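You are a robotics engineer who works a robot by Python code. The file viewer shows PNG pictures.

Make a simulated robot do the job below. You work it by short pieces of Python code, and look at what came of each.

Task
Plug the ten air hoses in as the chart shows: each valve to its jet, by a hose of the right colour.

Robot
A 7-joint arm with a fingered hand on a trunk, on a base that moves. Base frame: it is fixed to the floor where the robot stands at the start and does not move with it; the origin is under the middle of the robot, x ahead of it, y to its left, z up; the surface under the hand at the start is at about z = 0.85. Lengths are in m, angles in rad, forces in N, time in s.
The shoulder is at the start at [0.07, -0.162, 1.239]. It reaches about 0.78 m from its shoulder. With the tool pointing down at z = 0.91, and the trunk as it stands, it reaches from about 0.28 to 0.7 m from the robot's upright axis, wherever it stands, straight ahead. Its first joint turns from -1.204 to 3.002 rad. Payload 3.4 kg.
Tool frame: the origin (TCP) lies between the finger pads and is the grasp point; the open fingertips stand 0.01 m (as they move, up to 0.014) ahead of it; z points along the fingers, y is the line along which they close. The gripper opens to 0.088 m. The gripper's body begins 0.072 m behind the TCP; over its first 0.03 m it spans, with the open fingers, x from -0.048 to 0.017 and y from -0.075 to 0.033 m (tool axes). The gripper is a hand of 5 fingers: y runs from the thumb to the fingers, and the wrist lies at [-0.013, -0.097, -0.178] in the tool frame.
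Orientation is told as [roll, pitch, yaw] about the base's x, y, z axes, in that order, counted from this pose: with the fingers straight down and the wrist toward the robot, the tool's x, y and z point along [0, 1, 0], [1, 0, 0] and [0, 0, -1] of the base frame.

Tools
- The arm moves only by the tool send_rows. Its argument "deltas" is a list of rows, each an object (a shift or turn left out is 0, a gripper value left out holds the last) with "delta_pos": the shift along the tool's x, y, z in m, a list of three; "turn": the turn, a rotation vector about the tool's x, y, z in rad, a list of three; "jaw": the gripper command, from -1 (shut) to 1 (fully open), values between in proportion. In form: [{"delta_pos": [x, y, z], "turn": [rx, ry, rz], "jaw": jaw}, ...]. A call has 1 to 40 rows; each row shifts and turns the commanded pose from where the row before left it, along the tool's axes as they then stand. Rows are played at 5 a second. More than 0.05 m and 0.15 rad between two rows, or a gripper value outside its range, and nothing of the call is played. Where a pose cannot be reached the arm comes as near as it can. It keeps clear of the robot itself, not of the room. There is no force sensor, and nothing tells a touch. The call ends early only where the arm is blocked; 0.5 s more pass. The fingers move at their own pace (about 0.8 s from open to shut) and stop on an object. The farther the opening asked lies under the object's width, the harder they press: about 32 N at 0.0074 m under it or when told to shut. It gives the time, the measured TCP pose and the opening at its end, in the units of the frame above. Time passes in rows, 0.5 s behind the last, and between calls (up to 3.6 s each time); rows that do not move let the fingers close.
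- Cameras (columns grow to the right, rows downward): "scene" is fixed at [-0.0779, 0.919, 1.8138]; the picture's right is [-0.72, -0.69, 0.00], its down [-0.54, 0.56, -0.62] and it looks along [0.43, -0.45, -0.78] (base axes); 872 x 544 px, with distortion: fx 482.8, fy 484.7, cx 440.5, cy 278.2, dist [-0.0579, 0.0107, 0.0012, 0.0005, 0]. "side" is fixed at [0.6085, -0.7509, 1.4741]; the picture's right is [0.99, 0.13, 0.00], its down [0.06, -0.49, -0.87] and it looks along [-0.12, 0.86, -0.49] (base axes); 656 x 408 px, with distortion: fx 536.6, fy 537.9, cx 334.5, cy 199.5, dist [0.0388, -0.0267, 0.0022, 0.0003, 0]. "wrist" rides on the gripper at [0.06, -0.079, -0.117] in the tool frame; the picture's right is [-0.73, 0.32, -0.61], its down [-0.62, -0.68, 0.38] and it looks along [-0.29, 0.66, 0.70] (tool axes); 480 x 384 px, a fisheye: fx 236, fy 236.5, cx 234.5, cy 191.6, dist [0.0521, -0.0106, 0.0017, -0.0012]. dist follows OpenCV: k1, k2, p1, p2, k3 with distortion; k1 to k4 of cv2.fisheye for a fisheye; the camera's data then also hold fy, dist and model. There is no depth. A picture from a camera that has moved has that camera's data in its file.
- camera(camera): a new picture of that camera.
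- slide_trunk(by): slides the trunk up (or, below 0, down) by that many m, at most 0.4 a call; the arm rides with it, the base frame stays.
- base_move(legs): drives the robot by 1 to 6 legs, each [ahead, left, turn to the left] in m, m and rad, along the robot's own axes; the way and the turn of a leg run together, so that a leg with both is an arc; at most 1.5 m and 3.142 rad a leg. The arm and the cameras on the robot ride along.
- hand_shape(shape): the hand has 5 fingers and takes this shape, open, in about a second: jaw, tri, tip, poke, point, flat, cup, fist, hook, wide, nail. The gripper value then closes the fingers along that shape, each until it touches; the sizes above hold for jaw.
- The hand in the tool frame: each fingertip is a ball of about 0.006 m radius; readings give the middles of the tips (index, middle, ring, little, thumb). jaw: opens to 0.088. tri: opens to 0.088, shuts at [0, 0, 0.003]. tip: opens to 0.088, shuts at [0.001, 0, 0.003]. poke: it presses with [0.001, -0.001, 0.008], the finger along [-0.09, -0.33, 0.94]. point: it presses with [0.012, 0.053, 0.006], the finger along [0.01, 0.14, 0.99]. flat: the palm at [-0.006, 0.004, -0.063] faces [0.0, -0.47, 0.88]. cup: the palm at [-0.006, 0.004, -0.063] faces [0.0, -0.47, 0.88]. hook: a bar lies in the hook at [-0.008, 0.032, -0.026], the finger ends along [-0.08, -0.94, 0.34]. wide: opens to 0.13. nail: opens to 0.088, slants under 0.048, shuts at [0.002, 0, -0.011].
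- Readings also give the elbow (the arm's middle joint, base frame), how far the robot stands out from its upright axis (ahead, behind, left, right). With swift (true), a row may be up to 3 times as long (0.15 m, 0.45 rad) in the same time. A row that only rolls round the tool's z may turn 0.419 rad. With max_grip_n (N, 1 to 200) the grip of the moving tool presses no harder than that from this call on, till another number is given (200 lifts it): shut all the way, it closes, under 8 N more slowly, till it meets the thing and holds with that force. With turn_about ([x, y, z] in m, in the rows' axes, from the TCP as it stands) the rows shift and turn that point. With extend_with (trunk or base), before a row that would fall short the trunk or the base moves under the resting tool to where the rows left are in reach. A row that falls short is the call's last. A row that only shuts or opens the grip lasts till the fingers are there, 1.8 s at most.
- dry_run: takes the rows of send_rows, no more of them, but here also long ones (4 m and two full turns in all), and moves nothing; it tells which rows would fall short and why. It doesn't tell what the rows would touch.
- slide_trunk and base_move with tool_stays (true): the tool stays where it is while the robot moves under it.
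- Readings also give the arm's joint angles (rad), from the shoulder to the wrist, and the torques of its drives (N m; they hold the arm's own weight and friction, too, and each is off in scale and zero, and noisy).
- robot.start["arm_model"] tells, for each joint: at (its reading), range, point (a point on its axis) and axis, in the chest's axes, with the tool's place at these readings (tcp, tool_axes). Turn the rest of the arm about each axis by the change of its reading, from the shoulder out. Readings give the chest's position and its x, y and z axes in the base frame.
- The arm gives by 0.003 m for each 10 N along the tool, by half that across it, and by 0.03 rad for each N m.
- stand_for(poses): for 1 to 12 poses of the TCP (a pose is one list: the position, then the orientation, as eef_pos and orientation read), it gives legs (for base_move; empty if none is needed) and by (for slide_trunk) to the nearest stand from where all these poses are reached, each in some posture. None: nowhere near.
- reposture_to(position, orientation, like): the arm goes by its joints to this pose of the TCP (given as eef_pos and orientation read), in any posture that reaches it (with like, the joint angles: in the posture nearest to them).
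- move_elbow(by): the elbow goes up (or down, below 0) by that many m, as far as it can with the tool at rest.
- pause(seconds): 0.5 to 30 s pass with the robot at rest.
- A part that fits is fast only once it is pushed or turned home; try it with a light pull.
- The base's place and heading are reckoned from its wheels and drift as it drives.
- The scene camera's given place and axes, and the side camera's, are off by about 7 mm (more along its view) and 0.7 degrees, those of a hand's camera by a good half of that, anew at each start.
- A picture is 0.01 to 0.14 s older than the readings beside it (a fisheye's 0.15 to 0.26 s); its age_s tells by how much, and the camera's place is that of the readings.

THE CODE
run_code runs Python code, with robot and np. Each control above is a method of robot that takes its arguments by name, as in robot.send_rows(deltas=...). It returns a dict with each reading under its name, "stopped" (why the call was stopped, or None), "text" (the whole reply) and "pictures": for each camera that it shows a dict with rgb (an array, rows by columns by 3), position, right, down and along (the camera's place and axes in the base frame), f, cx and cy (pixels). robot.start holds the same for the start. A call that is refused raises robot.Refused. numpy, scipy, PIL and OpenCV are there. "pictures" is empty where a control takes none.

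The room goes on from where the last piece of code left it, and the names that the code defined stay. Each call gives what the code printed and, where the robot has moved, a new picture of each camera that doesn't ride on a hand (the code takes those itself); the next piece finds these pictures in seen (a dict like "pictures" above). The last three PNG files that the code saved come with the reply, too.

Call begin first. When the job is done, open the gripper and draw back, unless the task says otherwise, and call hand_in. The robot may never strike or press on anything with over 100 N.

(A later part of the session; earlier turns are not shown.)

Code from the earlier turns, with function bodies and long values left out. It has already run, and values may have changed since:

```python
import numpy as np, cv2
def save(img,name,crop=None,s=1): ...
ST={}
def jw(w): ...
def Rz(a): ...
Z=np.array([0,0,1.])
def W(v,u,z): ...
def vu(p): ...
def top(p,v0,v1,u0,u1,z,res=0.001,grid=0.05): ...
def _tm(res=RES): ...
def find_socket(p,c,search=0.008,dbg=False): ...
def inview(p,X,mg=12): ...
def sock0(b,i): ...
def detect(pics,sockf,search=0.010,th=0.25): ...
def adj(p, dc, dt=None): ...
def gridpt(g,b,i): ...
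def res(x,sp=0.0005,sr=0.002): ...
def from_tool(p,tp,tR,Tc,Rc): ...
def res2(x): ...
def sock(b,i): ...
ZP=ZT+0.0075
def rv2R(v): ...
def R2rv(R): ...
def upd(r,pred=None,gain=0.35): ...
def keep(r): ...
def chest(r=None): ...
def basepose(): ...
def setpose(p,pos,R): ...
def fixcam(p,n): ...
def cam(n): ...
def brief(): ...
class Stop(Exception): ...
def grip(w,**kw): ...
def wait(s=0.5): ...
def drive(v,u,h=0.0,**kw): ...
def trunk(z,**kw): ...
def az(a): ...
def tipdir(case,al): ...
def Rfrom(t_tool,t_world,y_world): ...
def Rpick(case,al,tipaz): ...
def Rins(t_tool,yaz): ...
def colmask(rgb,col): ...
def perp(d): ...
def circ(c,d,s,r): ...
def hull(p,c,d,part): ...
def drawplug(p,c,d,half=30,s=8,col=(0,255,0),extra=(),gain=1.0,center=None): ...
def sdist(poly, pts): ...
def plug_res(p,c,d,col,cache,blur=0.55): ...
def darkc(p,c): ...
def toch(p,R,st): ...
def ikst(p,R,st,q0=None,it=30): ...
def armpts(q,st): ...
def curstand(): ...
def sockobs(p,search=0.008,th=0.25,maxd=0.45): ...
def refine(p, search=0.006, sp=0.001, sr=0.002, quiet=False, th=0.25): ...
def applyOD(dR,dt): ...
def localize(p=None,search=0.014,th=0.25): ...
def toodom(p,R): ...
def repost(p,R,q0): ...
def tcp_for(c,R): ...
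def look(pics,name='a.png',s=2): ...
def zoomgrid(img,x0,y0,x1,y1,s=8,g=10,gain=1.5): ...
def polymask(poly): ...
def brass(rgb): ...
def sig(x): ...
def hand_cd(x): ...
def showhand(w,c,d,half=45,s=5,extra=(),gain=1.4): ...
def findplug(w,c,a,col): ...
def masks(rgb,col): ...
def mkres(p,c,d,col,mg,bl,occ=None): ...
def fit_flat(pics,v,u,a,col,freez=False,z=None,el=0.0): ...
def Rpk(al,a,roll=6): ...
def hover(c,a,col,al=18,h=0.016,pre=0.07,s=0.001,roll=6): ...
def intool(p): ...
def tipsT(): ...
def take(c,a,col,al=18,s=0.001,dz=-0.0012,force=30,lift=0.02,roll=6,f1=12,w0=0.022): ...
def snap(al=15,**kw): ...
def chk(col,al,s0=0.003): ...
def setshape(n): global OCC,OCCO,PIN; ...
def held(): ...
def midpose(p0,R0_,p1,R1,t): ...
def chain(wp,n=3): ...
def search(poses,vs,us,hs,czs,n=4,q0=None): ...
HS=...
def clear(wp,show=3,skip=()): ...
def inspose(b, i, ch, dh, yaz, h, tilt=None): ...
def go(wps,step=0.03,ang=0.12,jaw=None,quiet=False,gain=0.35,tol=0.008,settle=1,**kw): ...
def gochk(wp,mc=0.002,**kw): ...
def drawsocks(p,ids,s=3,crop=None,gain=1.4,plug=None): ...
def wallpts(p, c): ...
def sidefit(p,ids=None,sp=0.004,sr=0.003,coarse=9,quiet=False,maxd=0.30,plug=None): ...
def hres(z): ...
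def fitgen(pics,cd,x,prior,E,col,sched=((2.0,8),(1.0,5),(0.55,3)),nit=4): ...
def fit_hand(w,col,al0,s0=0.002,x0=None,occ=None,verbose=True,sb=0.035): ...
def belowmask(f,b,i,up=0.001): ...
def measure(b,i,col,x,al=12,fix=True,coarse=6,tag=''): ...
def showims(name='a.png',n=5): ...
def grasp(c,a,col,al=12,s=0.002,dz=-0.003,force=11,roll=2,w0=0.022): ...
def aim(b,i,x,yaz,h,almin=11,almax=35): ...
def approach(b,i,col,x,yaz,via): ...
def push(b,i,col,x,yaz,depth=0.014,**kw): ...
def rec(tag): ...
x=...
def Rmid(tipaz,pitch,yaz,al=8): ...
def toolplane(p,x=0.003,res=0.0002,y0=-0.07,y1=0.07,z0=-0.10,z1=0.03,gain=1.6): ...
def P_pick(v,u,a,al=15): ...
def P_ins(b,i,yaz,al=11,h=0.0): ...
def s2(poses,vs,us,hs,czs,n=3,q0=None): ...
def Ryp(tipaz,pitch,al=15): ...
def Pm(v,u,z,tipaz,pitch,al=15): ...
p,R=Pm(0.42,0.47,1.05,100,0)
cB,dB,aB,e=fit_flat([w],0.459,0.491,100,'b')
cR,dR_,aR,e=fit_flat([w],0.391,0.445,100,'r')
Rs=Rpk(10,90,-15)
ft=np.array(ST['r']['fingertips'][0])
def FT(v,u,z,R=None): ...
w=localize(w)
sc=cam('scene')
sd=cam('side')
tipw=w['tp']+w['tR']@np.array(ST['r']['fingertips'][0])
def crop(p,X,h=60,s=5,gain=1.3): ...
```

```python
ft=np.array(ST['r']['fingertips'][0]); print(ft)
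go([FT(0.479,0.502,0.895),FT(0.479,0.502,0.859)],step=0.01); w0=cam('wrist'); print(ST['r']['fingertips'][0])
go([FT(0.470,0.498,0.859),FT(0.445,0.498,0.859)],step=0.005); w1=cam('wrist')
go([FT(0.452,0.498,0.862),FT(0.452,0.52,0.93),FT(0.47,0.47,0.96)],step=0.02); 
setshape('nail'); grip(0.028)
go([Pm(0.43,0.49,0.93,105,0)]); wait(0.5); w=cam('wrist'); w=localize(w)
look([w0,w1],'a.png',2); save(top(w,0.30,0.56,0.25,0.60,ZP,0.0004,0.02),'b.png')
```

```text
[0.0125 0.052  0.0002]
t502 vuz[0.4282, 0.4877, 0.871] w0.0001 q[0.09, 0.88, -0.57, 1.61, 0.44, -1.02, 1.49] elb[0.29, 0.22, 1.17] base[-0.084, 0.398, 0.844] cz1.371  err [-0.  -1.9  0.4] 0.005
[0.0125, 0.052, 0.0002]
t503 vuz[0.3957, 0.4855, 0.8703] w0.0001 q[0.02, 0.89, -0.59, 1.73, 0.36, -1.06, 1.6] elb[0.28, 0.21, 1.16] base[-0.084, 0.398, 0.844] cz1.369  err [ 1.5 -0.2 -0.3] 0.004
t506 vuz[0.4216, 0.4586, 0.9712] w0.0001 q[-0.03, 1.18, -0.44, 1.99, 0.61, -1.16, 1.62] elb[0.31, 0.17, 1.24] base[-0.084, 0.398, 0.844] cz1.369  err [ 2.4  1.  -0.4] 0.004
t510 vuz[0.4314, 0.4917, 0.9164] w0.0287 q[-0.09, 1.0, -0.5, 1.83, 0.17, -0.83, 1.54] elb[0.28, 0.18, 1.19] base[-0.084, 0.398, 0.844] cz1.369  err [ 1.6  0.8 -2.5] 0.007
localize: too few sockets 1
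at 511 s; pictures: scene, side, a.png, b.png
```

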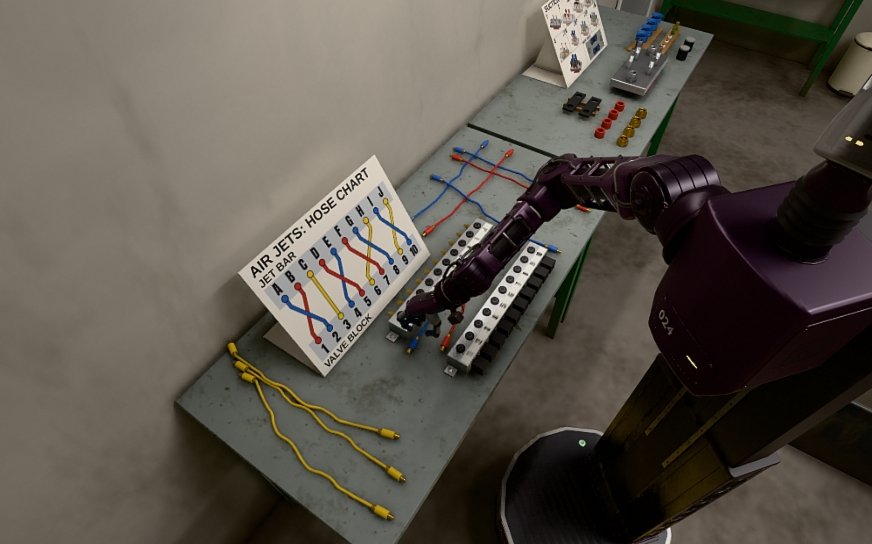

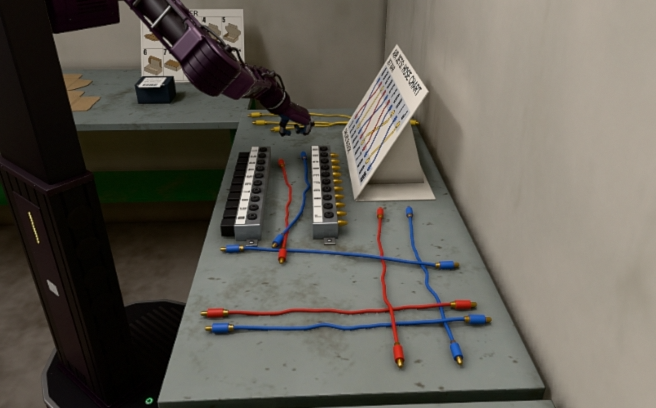

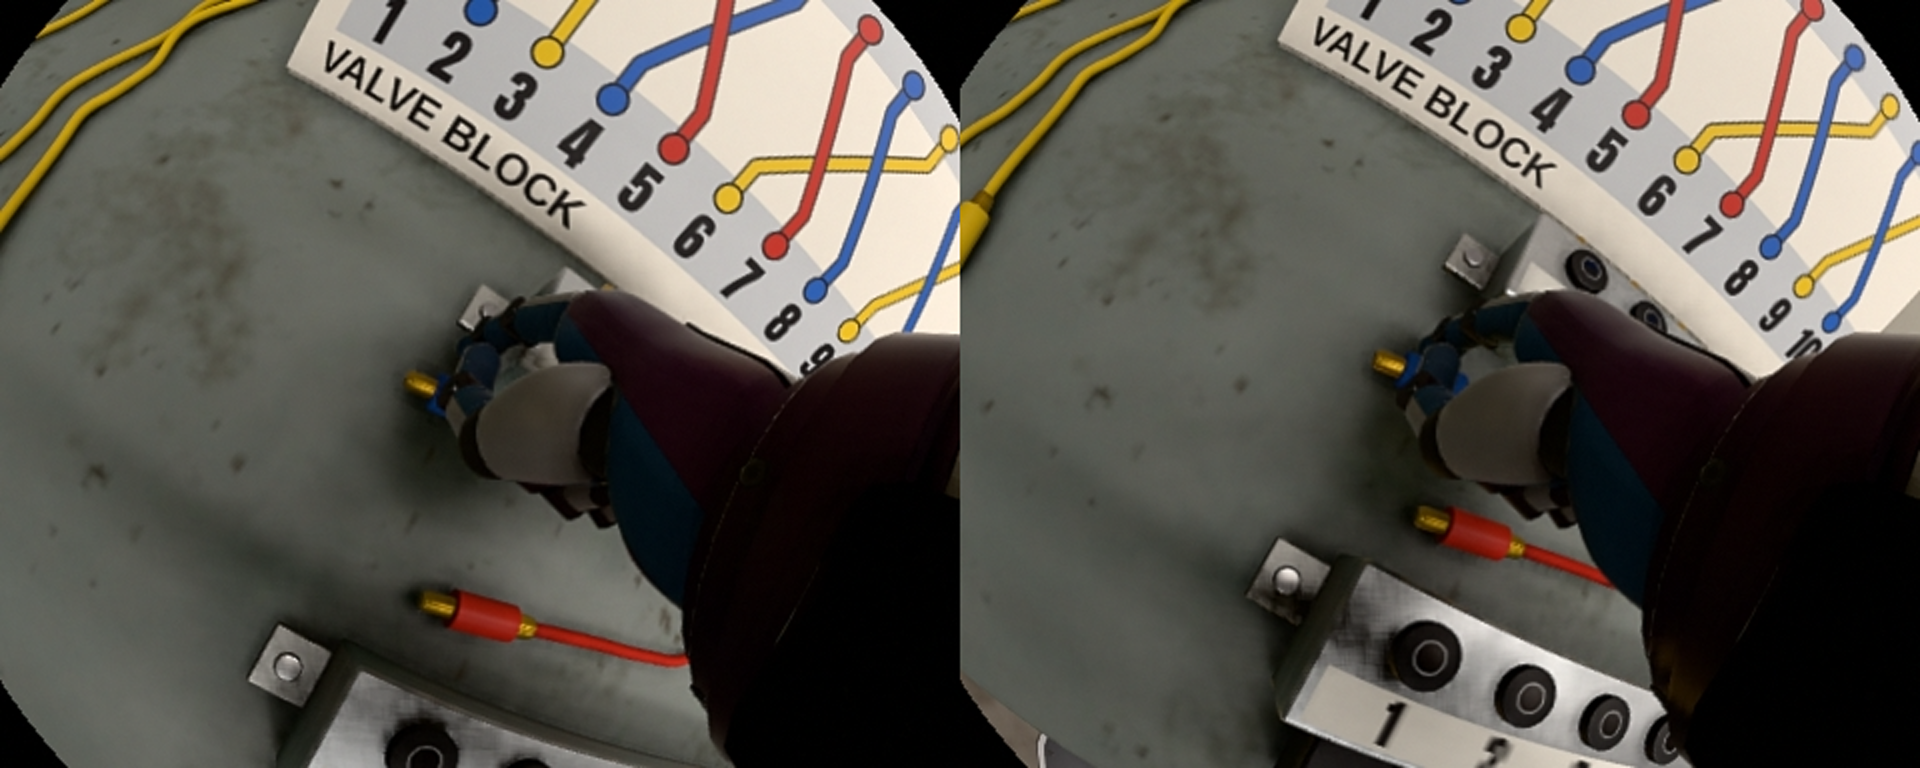

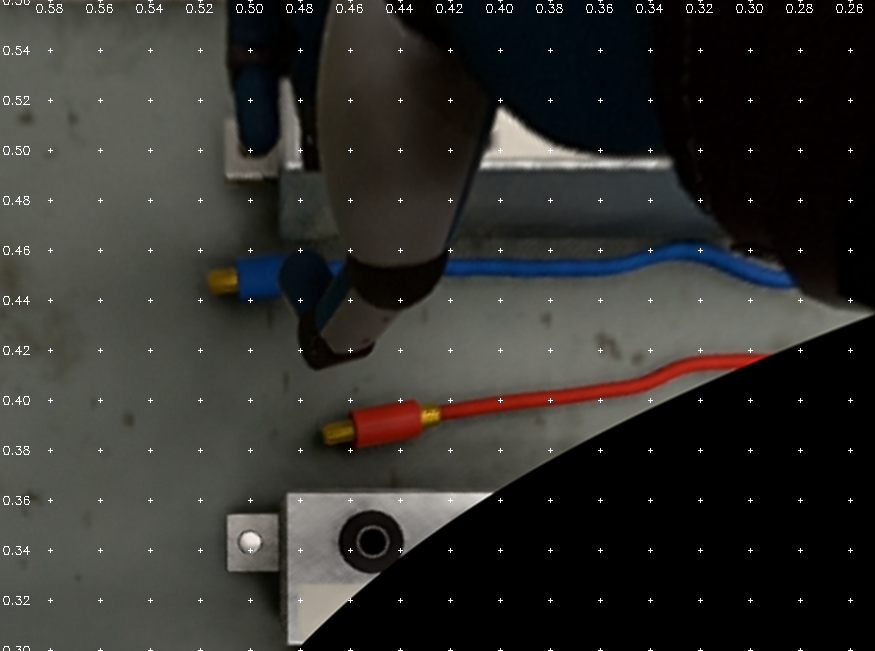

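```python
FTP=np.array([0.0125,0.052,0.0002]); ft=FTP
go([Pm(0.42,0.48,0.95,100,0)],quiet=True)
keep(robot.hand_shape(shape='point'))
go([FT(0.472,0.501,0.92),FT(0.472,0.501,0.859,),FT(0.462,0.498,0.859)+(0.006,),FT(0.421,0.498,0.859)+(0.006,)],step=0.015); w1=cam('wrist')
go([FT(0.445,0.498,0.859)+(0.004,),FT(0.448,0.50,0.88),FT(0.452,0.51,0.93),FT(0.47,0.47,0.96)],step=0.02); 
setshape('nail'); grip(0.028)
go([Pm(0.41,0.46,0.93,105,0)]); wait(0.5); w=cam('wrist'); w=localize(w)
look([w1,w],'a.png',2); save(top(w,0.30,0.56,0.25,0.60,ZP,0.0004,0.02),'b.png')
```

```text
t517 vuz[0.3692, 0.487, 0.8709] w0.0000 q[-0.05, 0.86, -0.55, 1.81, 0.3, -1.12, 1.63] elb[0.26, 0.2, 1.15] base[-0.084, 0.398, 0.844] cz1.369  err [-1.   1.3  0.3] 0.004
t520 vuz[0.4189, 0.4569, 0.9734] w0.0000 q[-0.07, 1.16, -0.39, 2.01, 0.6, -1.18, 1.61] elb[0.31, 0.17, 1.24] base[-0.084, 0.398, 0.844] cz1.369  err [-0.3 -0.7  1.8] 0.004
t525 vuz[0.4083, 0.4598, 0.9181] w0.0281 q[-0.28, 1.04, -0.4, 1.92, 0.09, -0.8, 1.62] elb[0.27, 0.16, 1.21] base[-0.084, 0.398, 0.844] cz1.369  err [-1.4 -1.1 -0.8] 0.002
localize n 2 good 2 shift [ 1.4 -1.  -0.1] yaw -0.0027 tilt [ 0. -0.] res 0.01
at 525 s; pictures: scene, side, a.png, b.png
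```

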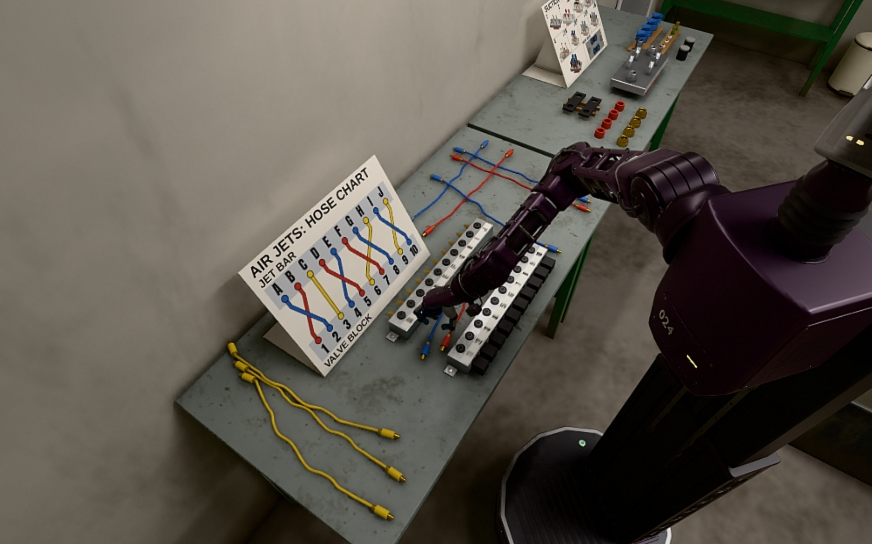

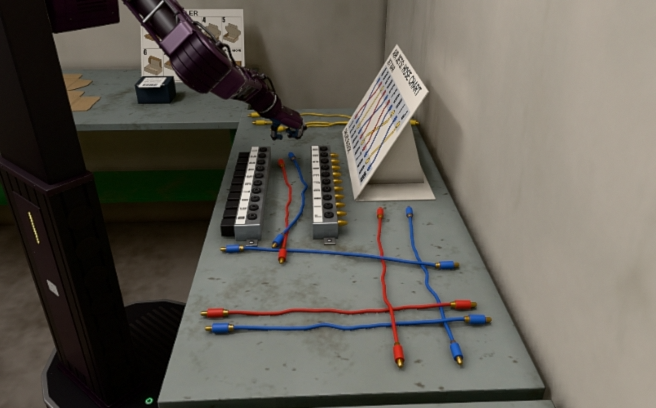

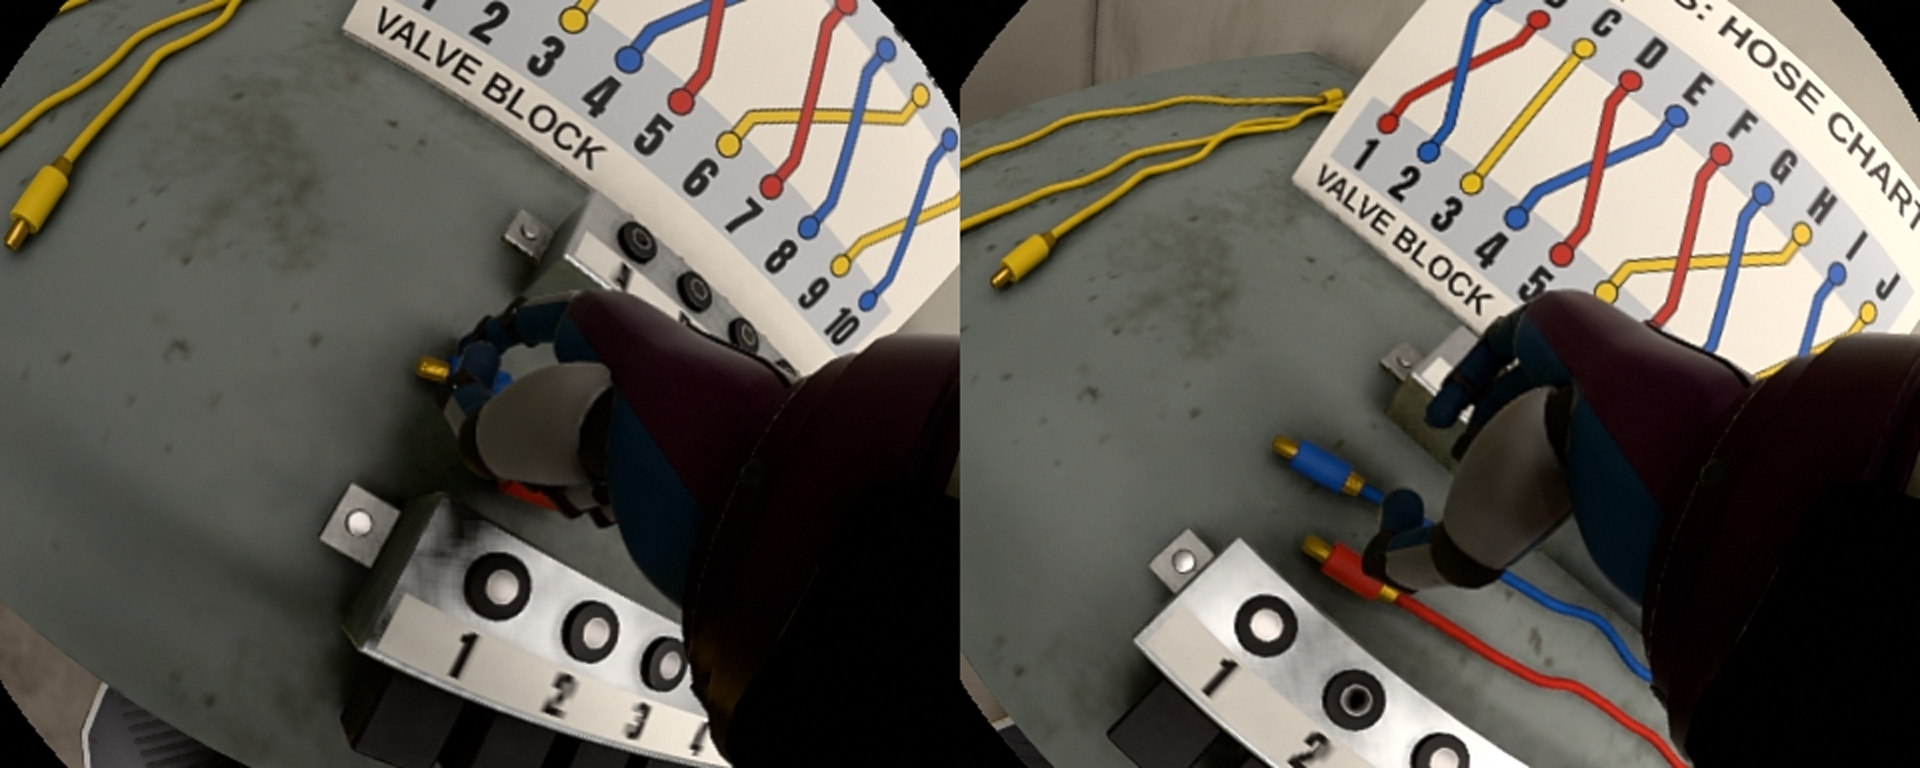

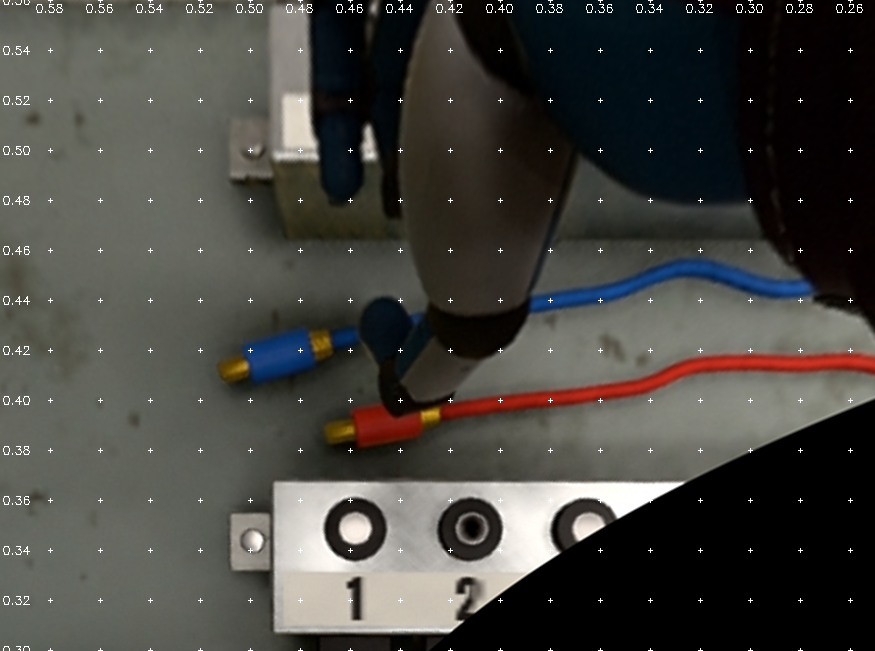

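```python
cB,dB,aB,e=findplug(w,W(0.418,0.488,ZP),107,'b'); print(vu(cB),aB,e)
x0=np.array([0.002,0,0,np.radians(12),0])
viaA=[Pm(0.42,0.49,0.93,105,0),Pm(0.44,0.49,0.96,150,15),Pm(0.47,0.48,0.975,195,45),Pm(0.50,0.46,0.97,210,85)]
grip(0.014)
gochk(viaA+[aim(1,0,x0,120,0.035),aim(1,0,x0,120,0.016)+(0.012,)],ang=0.14)
w1=cam('wrist'); f=sidefit(w1,coarse=8,plug=hand_cd(x0),maxd=0.26)
ch,dh=hand_cd(x0)
save(drawsocks(f,[(b,i) for b in (0,1) for i in range(10)],3,plug=(f['tp']+f['tR']@ch,f['tR']@dh)),'a.png')
sc=cam('scene'); sd=cam('side'); save(np.hstack([crop(sc,ST['p'],90,4),crop(sd,ST['p'],90,4)]),'b.png')
```

```text
[0.4178 0.4882 0.8578] 106.37767459802667 0.0713039736789573
t532 vuz[0.5133, 0.4623, 0.9387] w0.0136 q[-0.21, 0.79, -0.18, 1.2, -0.06, 0.63, -0.68] elb[0.24, 0.19, 1.15] base[-0.083, 0.398, 0.841] cz1.369  err [-0.4 -1.6  1.3] 0.002
sidefit n 57 good 46 shift [ 0.6  0.2 -0.4] rot [-0.1 -0.2  1.1] sd [0.2 0.2 0.2] bias 0.3
at 532 s; pictures: scene, side, a.png, b.png
```

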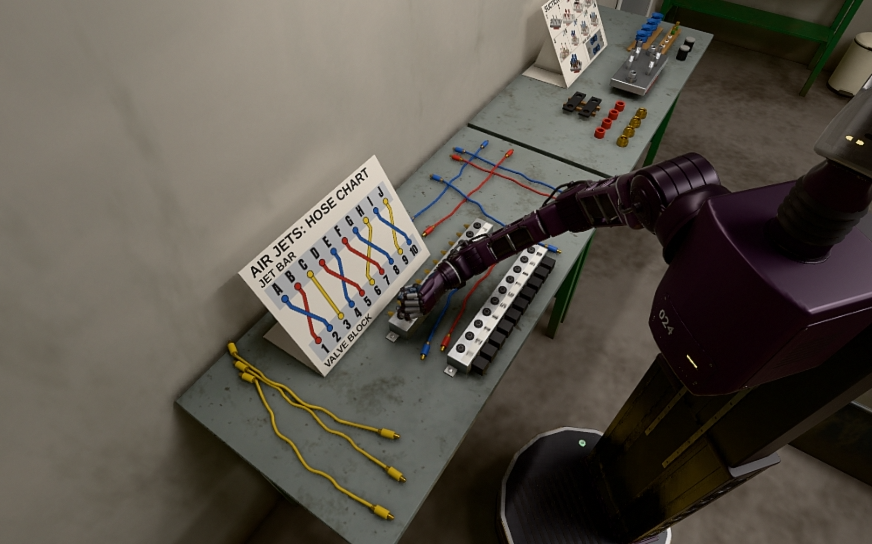

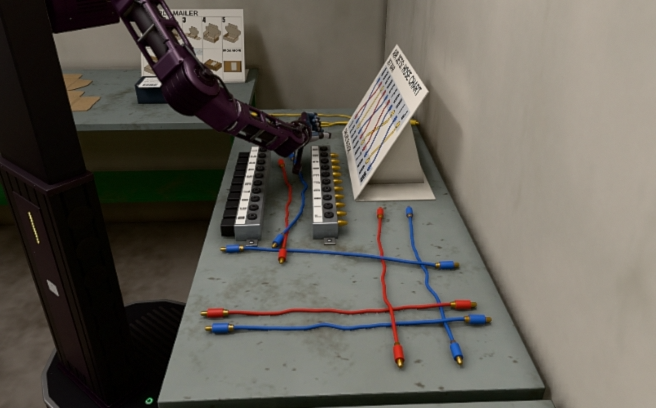

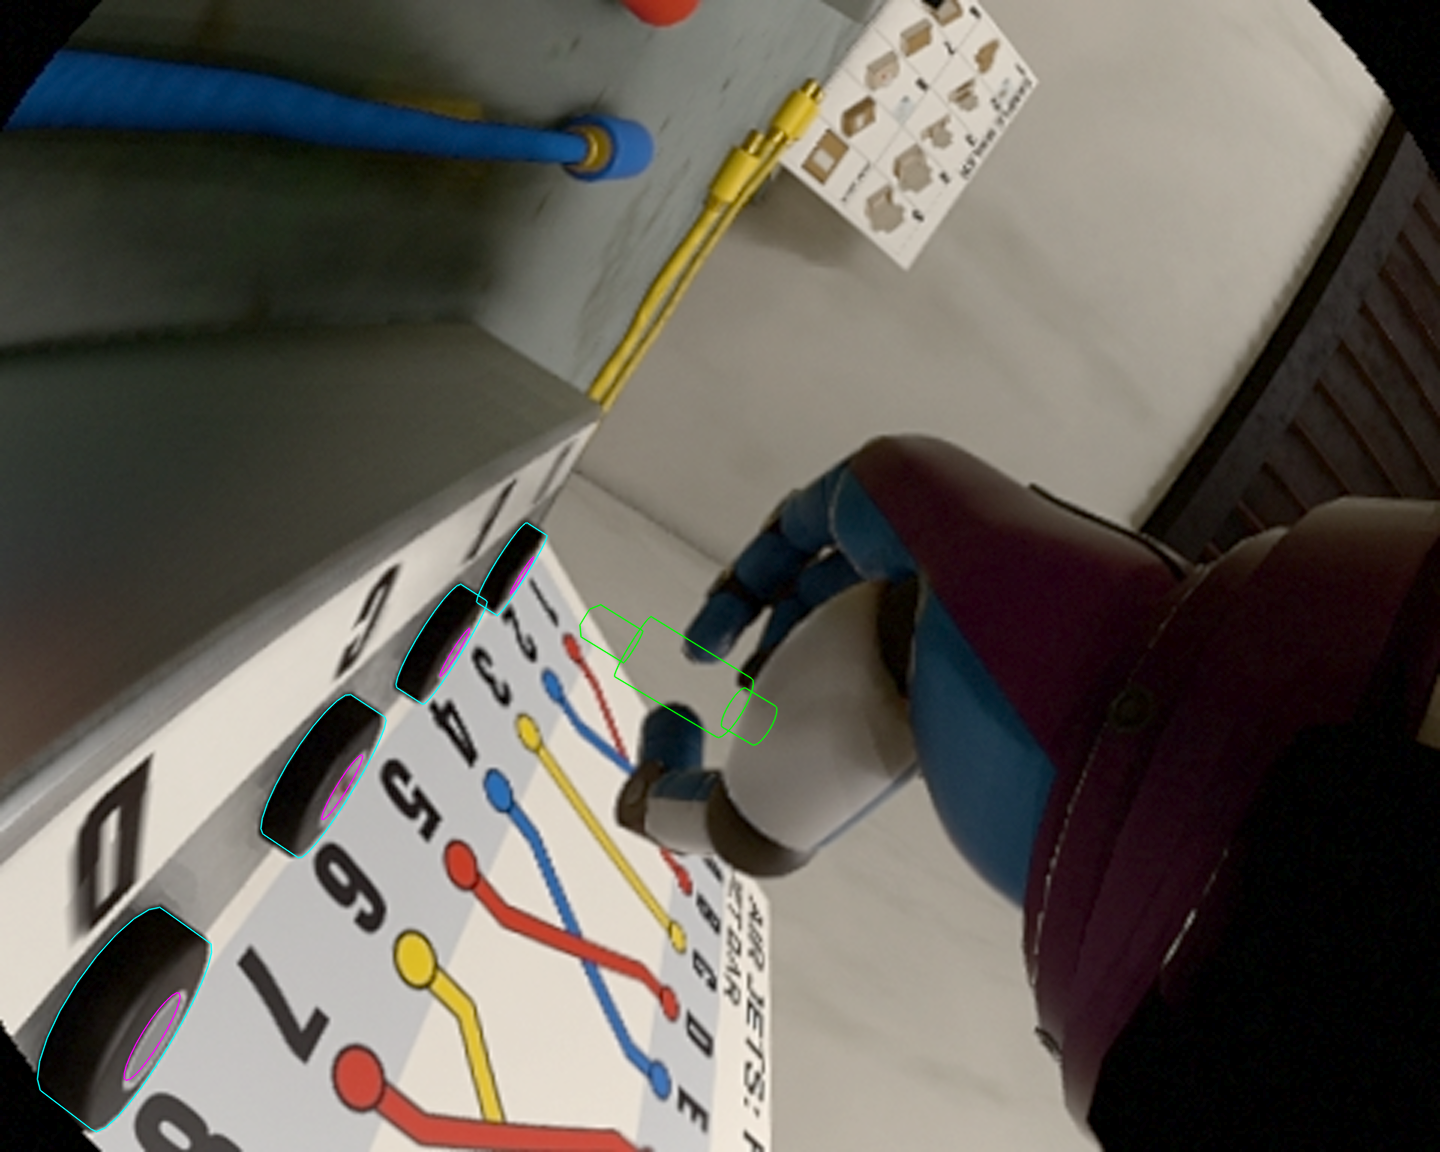

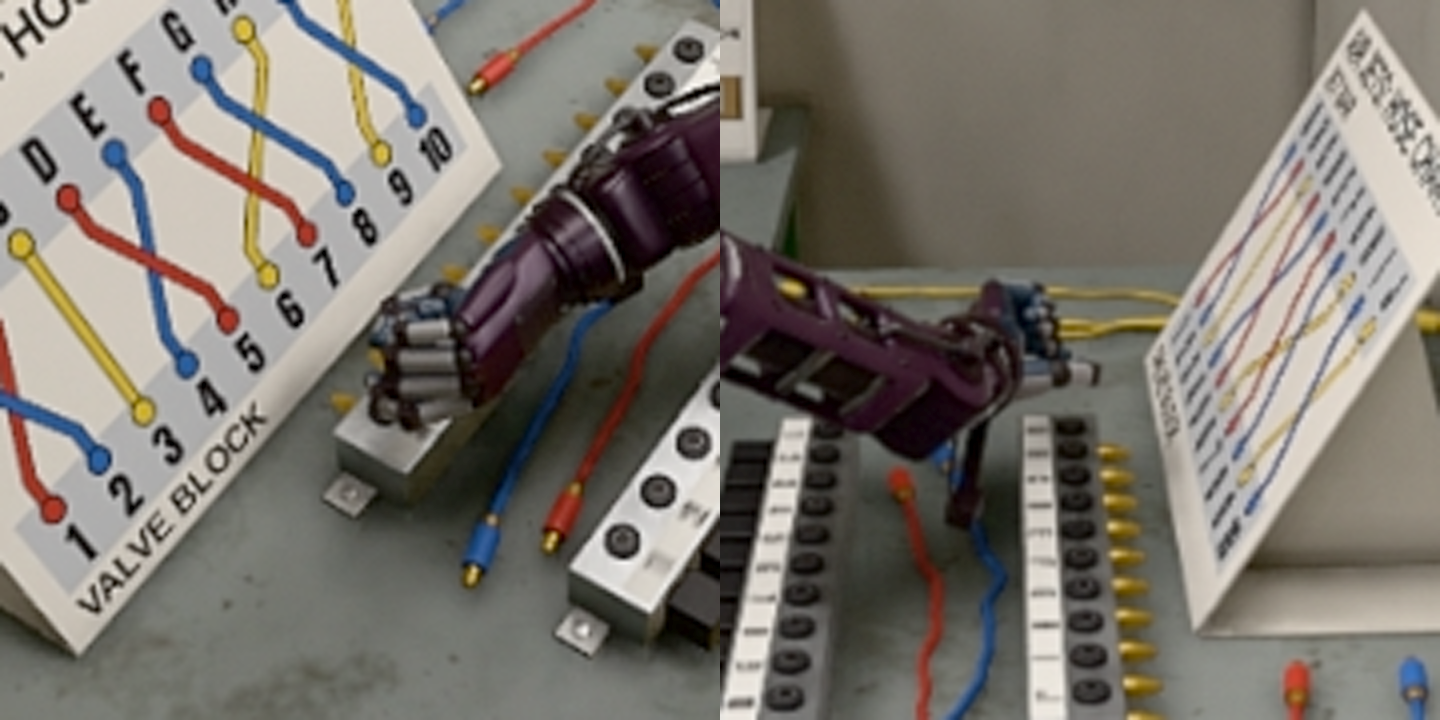

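```python
ims=[]
gochk([aim(1,0,x0,120,0.04)]+viaA[::-1],ang=0.14,jaw=jw(0.028),quiet=True)
c,a,e,w=hover(cB,99,'b',al=15,h=0.02,pre=0,s=0.0,roll=0); ims.append(drawplug(w,c,az(a),40,4,gain=1.4))
assert e<0.15
def run1():
    global x
    ok,x=grasp(c,100,'b',al=15,s=0.001,dz=-0.002,force=14,roll=0,w0=0.025)
    print(ok)
    assert ST['r']['grip_width']>0.008 and ST['he']<0.25
    x,e=approach(1,0,'b',x,120,viaA)
    if np.hypot(e[0],e[1])>0.0015: return
    ch,dh,x,e,f=push(1,0,'b',x,120,depth=0.005)
    if e[2]>-0.002: return
    go([(ST['p']-0.009*Z,ST['R'])],step=0.003,quiet=True,gain=0)
    print('lag',(vu(ST['mp']-ST['p'])*1000).round(1),tipsT(),ST['r']['joint torques'])
    ch,dh,x,e,f=measure(1,0,'b',x,fix=False,tag='home')
try: run1()
finally:
    showims(); w=cam('wrist'); look([w],'b.png',3); print(brief())
```

```text
t538 vuz[0.4174, 0.4886, 0.8667] w0.0265 q[-0.07, 0.89, -0.59, 1.71, -0.02, -0.82, 1.72] elb[0.26, 0.2, 1.16] base[-0.083, 0.398, 0.841] cz1.368  err [-0.3 -0.5  0. ] 0.002
plug [0.4181 0.4875 0.8578] 102.5 res 0.152 moved [ 0.2 -0.6 -0. ]
Traceback (most recent call last):
  File "code95", line 4, in <module>
    assert e<0.15
           ^^^^^^
AssertionError
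at 538 s; pictures: scene, side
```

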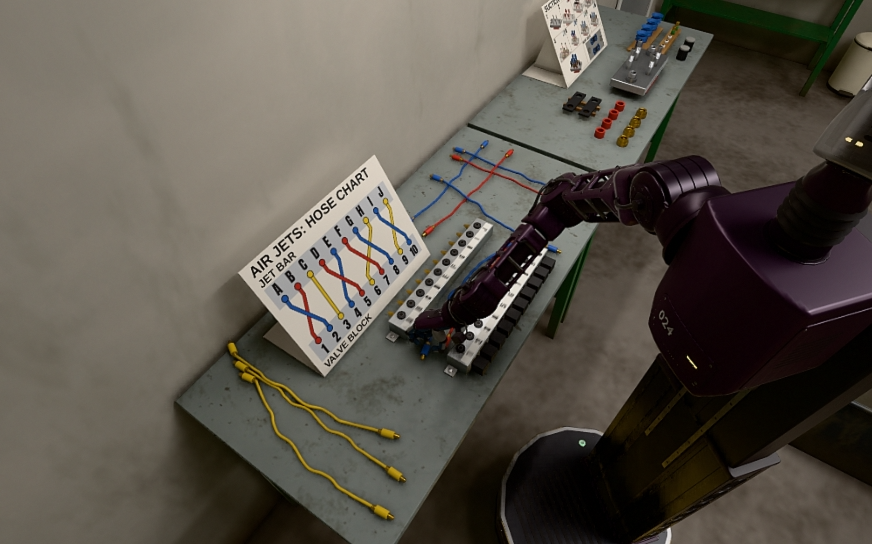

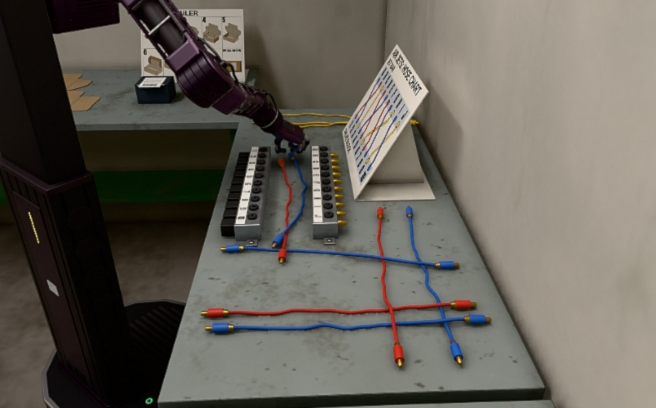

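```python
c=(c+cB)/2
def run1():
    global x
    ok,x=grasp(c,100,'b',al=15,s=0.001,dz=-0.002,force=14,roll=0,w0=0.025)
    print(ok)
    assert ST['r']['grip_width']>0.008 and ST['he']<0.25
    x,e=approach(1,0,'b',x,120,viaA)
    if np.hypot(e[0],e[1])>0.0015: return
    ch,dh,x,e,f=push(1,0,'b',x,120,depth=0.005)
    if e[2]>-0.002: return
    go([(ST['p']-0.009*Z,ST['R'])],step=0.003,quiet=True,gain=0)
    print('lag',(vu(ST['mp']-ST['p'])*1000).round(1),tipsT(),ST['r']['joint torques'])
    ch,dh,x,e,f=measure(1,0,'b',x,fix=False,tag='home')
try: run1()
finally:
    showims(); w=cam('wrist'); look([w],'b.png',3); print(brief())
```

```text
hand s,n,y [ 2.4  1.8 -0.1] al,be [18.4 -0.4] res 0.091 w 0.009
   t542.0 [[2.7, 8.7, -9.8], [-7.4, -2.8, -49.3], [2.3, -13.5, -11.9]]
True
hand s,n,y [-3.3 -0.8  0.4] al,be [37.8  3.3] res 0.318 w 0.0084
   hover t547.6 tip [ 2.5  4.  20.2] tilt [14.5 12.8] fit (57, 49, 0.00020880921991969887) [-0.3  0.1 -1.4]
t548 vuz[0.5114, 0.4636, 0.9351] w0.0084 q[-0.22, 0.85, -0.21, 1.25, -0.1, 0.55, -0.53] elb[0.24, 0.18, 1.16] base[-0.083, 0.398, 0.841] cz1.371 
Traceback (most recent call last):
  File "code96", line 14, in <module>
    try: run1()
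         ~~~~^^
  File "code96", line 7, in run1
    x,e=approach(1,0,'b',x,120,viaA)
        ~~~~~~~~^^^^^^^^^^^^^^^^^^^^
AssertionError: bad fit
at 551 s; pictures: scene, side, a.png, b.png
```

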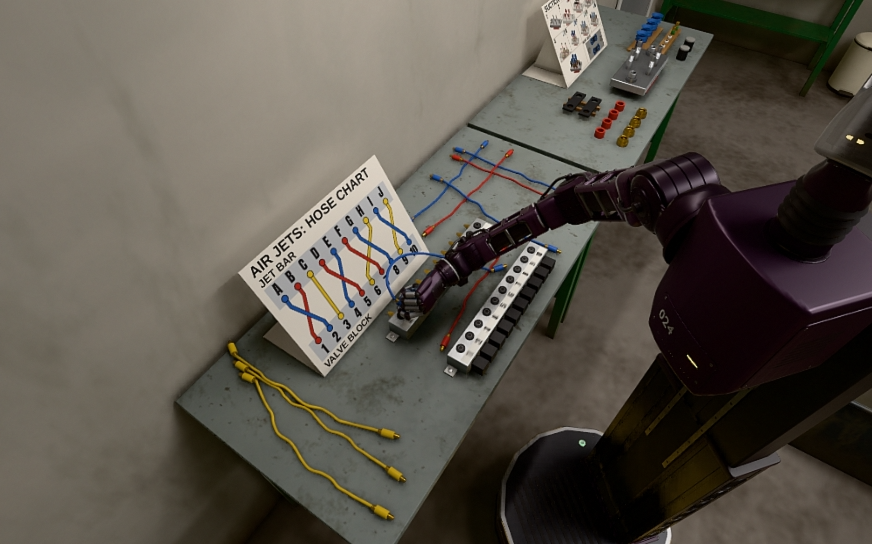

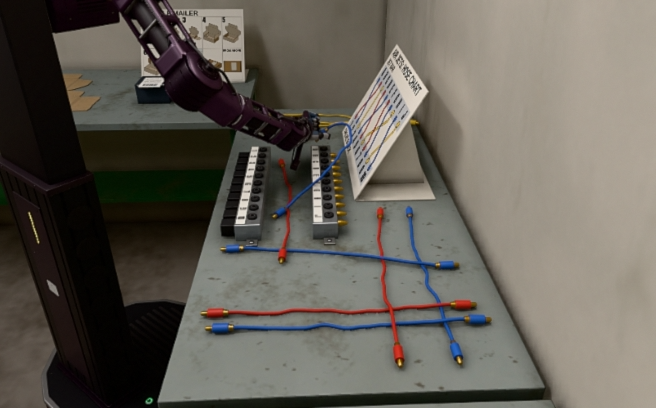

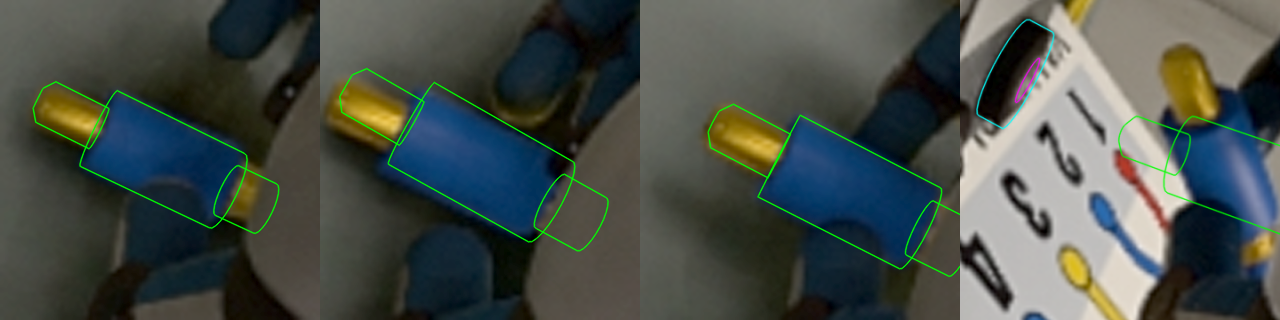

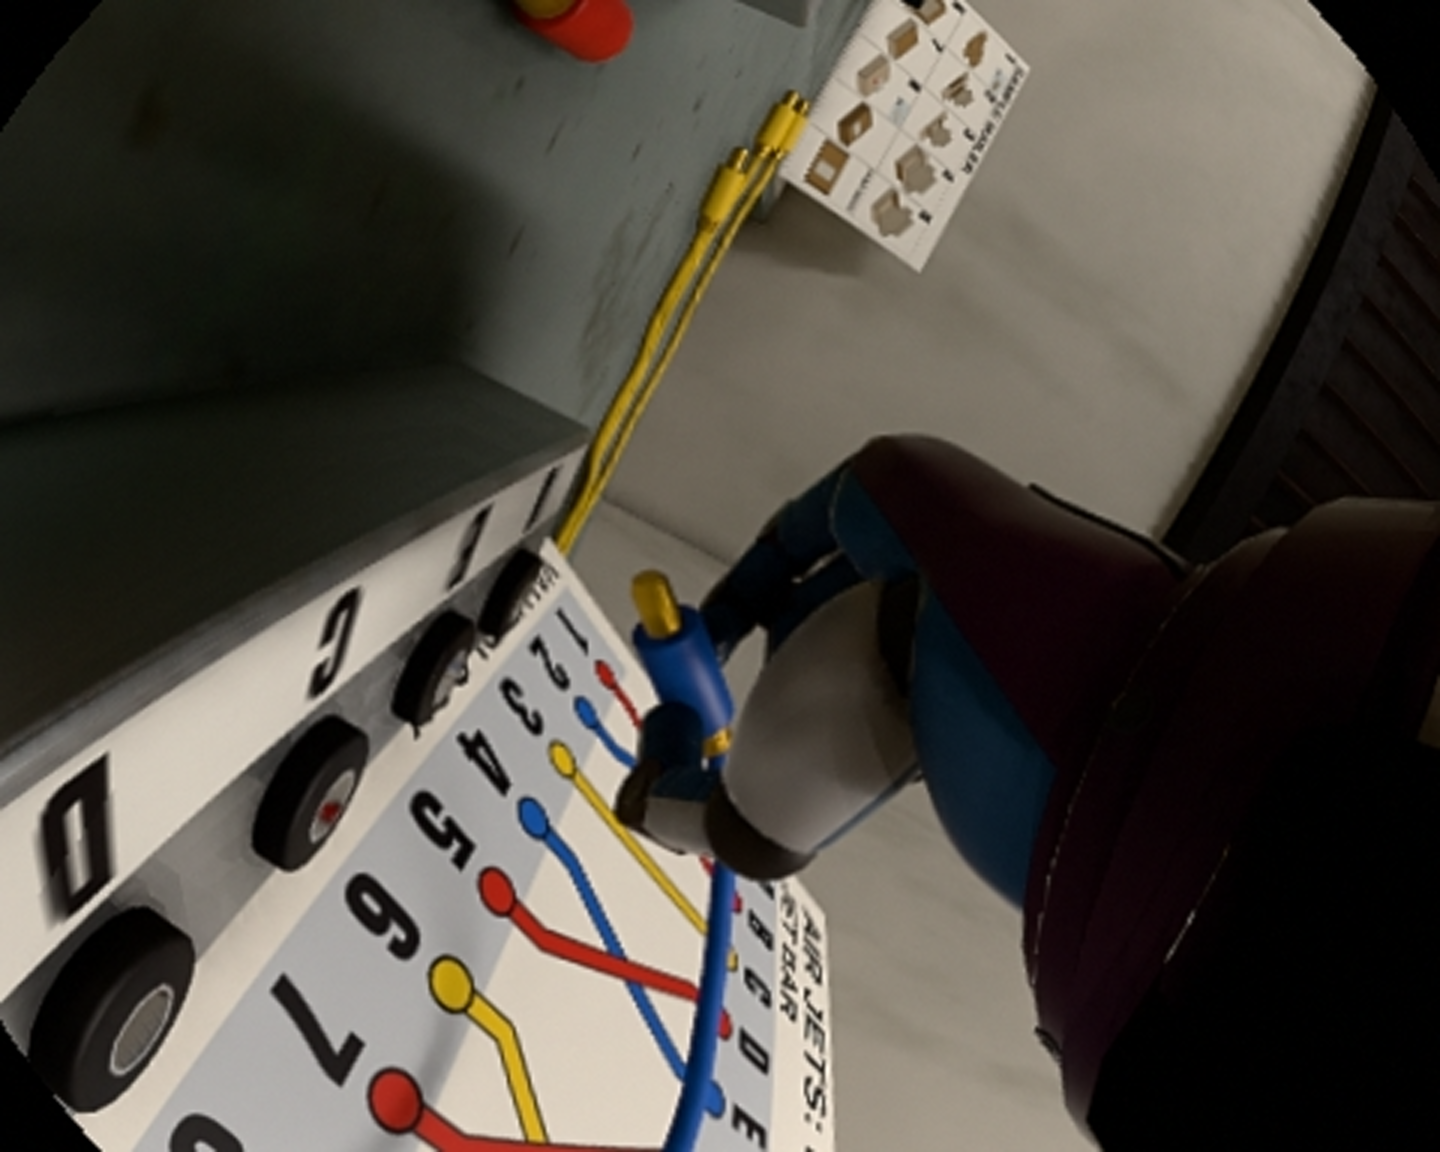

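```python
ims=[]
def fit_multi(w,col,als,s0=0.002,occ=None):
    best=None
    for a in als:
        c,d,x=fit_hand(w,col,a,s0=s0,occ=occ,verbose=False)
        if best is None or ST['he']<best[0]: best=(ST['he'],x)
        if best[0]<0.13: break
    ST['he']=best[0]; x=best[1]; print('multi',(x[:3]*1000).round(1),np.degrees(x[3:]).round(1),round(best[0],3)); return x
def Kpose(b,i,x,R,h,al=None):
    xx=x.copy()
    if al is not None: xx[3]=al
    ch,dh=hand_cd(xx); return (sock(b,i)+h*Z-R@(ch+0.021*dh),R)
def hK(t):
    t=max(t,0.15); return (0.004-0.0042*np.cos(t))/np.sin(t)-0.0008
def Kerr(b,i,f,x):
    ch,dh=hand_cd(x); return vu(f['tp']+f['tR']@(ch+0.021*dh)-sock(b,i))
def run2(b,i,col,yaz):
    global x
    w=cam('wrist'); x=fit_multi(w,col,(-40,-55,-25,-70)); ims.append(showhand(w,*hand_cd(x),40,4))
    assert ST['he']<0.22
    ae=np.radians(14); be=x[4]; R=Rins(np.array([np.cos(ae)*np.cos(be),np.sin(be),np.sin(ae)*np.cos(be)]),yaz)
    wp=[Kpose(b,i,x,R,0.016),Kpose(b,i,x,R,0.008)]; assert clear([wp[1],Kpose(b,i,x,R,0.001)],2)>0.001
    go(wp,step=0.01,quiet=True)
    ch,dh,x,e,f=measure(b,i,col,x,tag='hover'); print('K',(Kerr(b,i,f,x)*1000).round(1))
    assert ST['he']<0.22
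    t=ae-x[3]
    go([Kpose(b,i,x,R,0.006),Kpose(b,i,x,R,hK(t))],step=0.003,quiet=True,gain=0)
    ch,dh,x,e,f=measure(b,i,col,x,fix=False,tag='mouth'); k=Kerr(b,i,f,x); print('K',(k*1000).round(1))
    assert np.hypot(k[0],k[1])<0.003
    als=np.linspace(x[3],ae,8)[1:]
    go([Kpose(b,i,x,R,hK(ae-a),a) for a in als],step=0.01,quiet=True,gain=0)
    w=cam('wrist'); x=fit_multi(w,col,(10,-10,-30),occ=belowmask(w,b,i))
    ch,dh,x,e,f=measure(b,i,col,x,fix=False,tag='levered'); k=Kerr(b,i,f,x); print('K',(k*1000).round(1),tipsT())
    if abs(x[3]-ae)>0.2 or np.hypot(k[0],k[1])>0.002: return
    go([(ST['p']-0.009*Z,R)],step=0.003,quiet=True,gain=0)
    print('lag',(vu(ST['mp']-ST['p'])*1000).round(1),tipsT(),ST['r']['joint torques'])
    ch,dh,x,e,f=measure(b,i,col,x,fix=False,tag='home')
try: run2(1,0,'b',120)
finally:
    showims(); w=cam('wrist'); look([w],'b.png',3); print(brief())
```

```text
multi [3.5 0.5 0.2] [-31.5   4.5] 0.176
clear [('jet', 6, 'cam', '1/1'), ('jsock', 18, 'thb', '1/1')]
hand s,n,y [3.5 1.  0.1] al,be [-24.9   4.3] res 0.169 w 0.0088
   hover t557.7 tip [0.9 0.  3.8] tilt [-31.4 -17.4] fit (49, 42, 0.0004420565679728581) [ 1.   0.4 -0.2]
K [3.1 1.2 6.9]
hand s,n,y [ 3.2 -0.   0.2] al,be [-18.8   3.5] res 0.135 w 0.0082
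   mouth t563.1 tip [-0.2 -1.  -0.1] tilt [-26.7 -15.8] fit None 
K [1.7 0.1 3.3]
multi [3.3 1.3 0.3] [11.3  5.1] 0.129
hand s,n,y [3.1 1.4 0.3] al,be [10.6  4.9] res 0.148 w 0.008
   levered t565.3 tip [ 0.9 -0.  -4.2] tilt [-3.2 -1.3] fit None 
K [ 1.1  0.1 -0.2] [[2.7, 8.7, -9.8], [-7.4, -2.8, -49.3], [3.0, -13.3, -12.0]]
lag [1.1 1.4 5.5] [[2.7, 8.7, -9.8], [-7.4, -2.8, -49.3], [1.0, -13.7, -12.4]] [-3.16, 6.37, 0.0, -2.21, -0.52, -1.44, 0.29]
hand s,n,y [0.4 0.9 0.2] al,be [11.9  3.9] res 0.149 w 0.0081
   home t566.7 tip [ 1.   0.8 -8.2] tilt [-1.4 -1.4] fit None 
t567 vuz[0.5148, 0.4654, 0.9129] w0.0081 q[-0.15, 0.75, -0.2, 1.11, -0.17, 0.61, -0.67] elb[0.24, 0.2, 1.14] base[-0.083, 0.399, 0.841] cz1.370
at 567 s; pictures: scene, side, a.png, b.png
```

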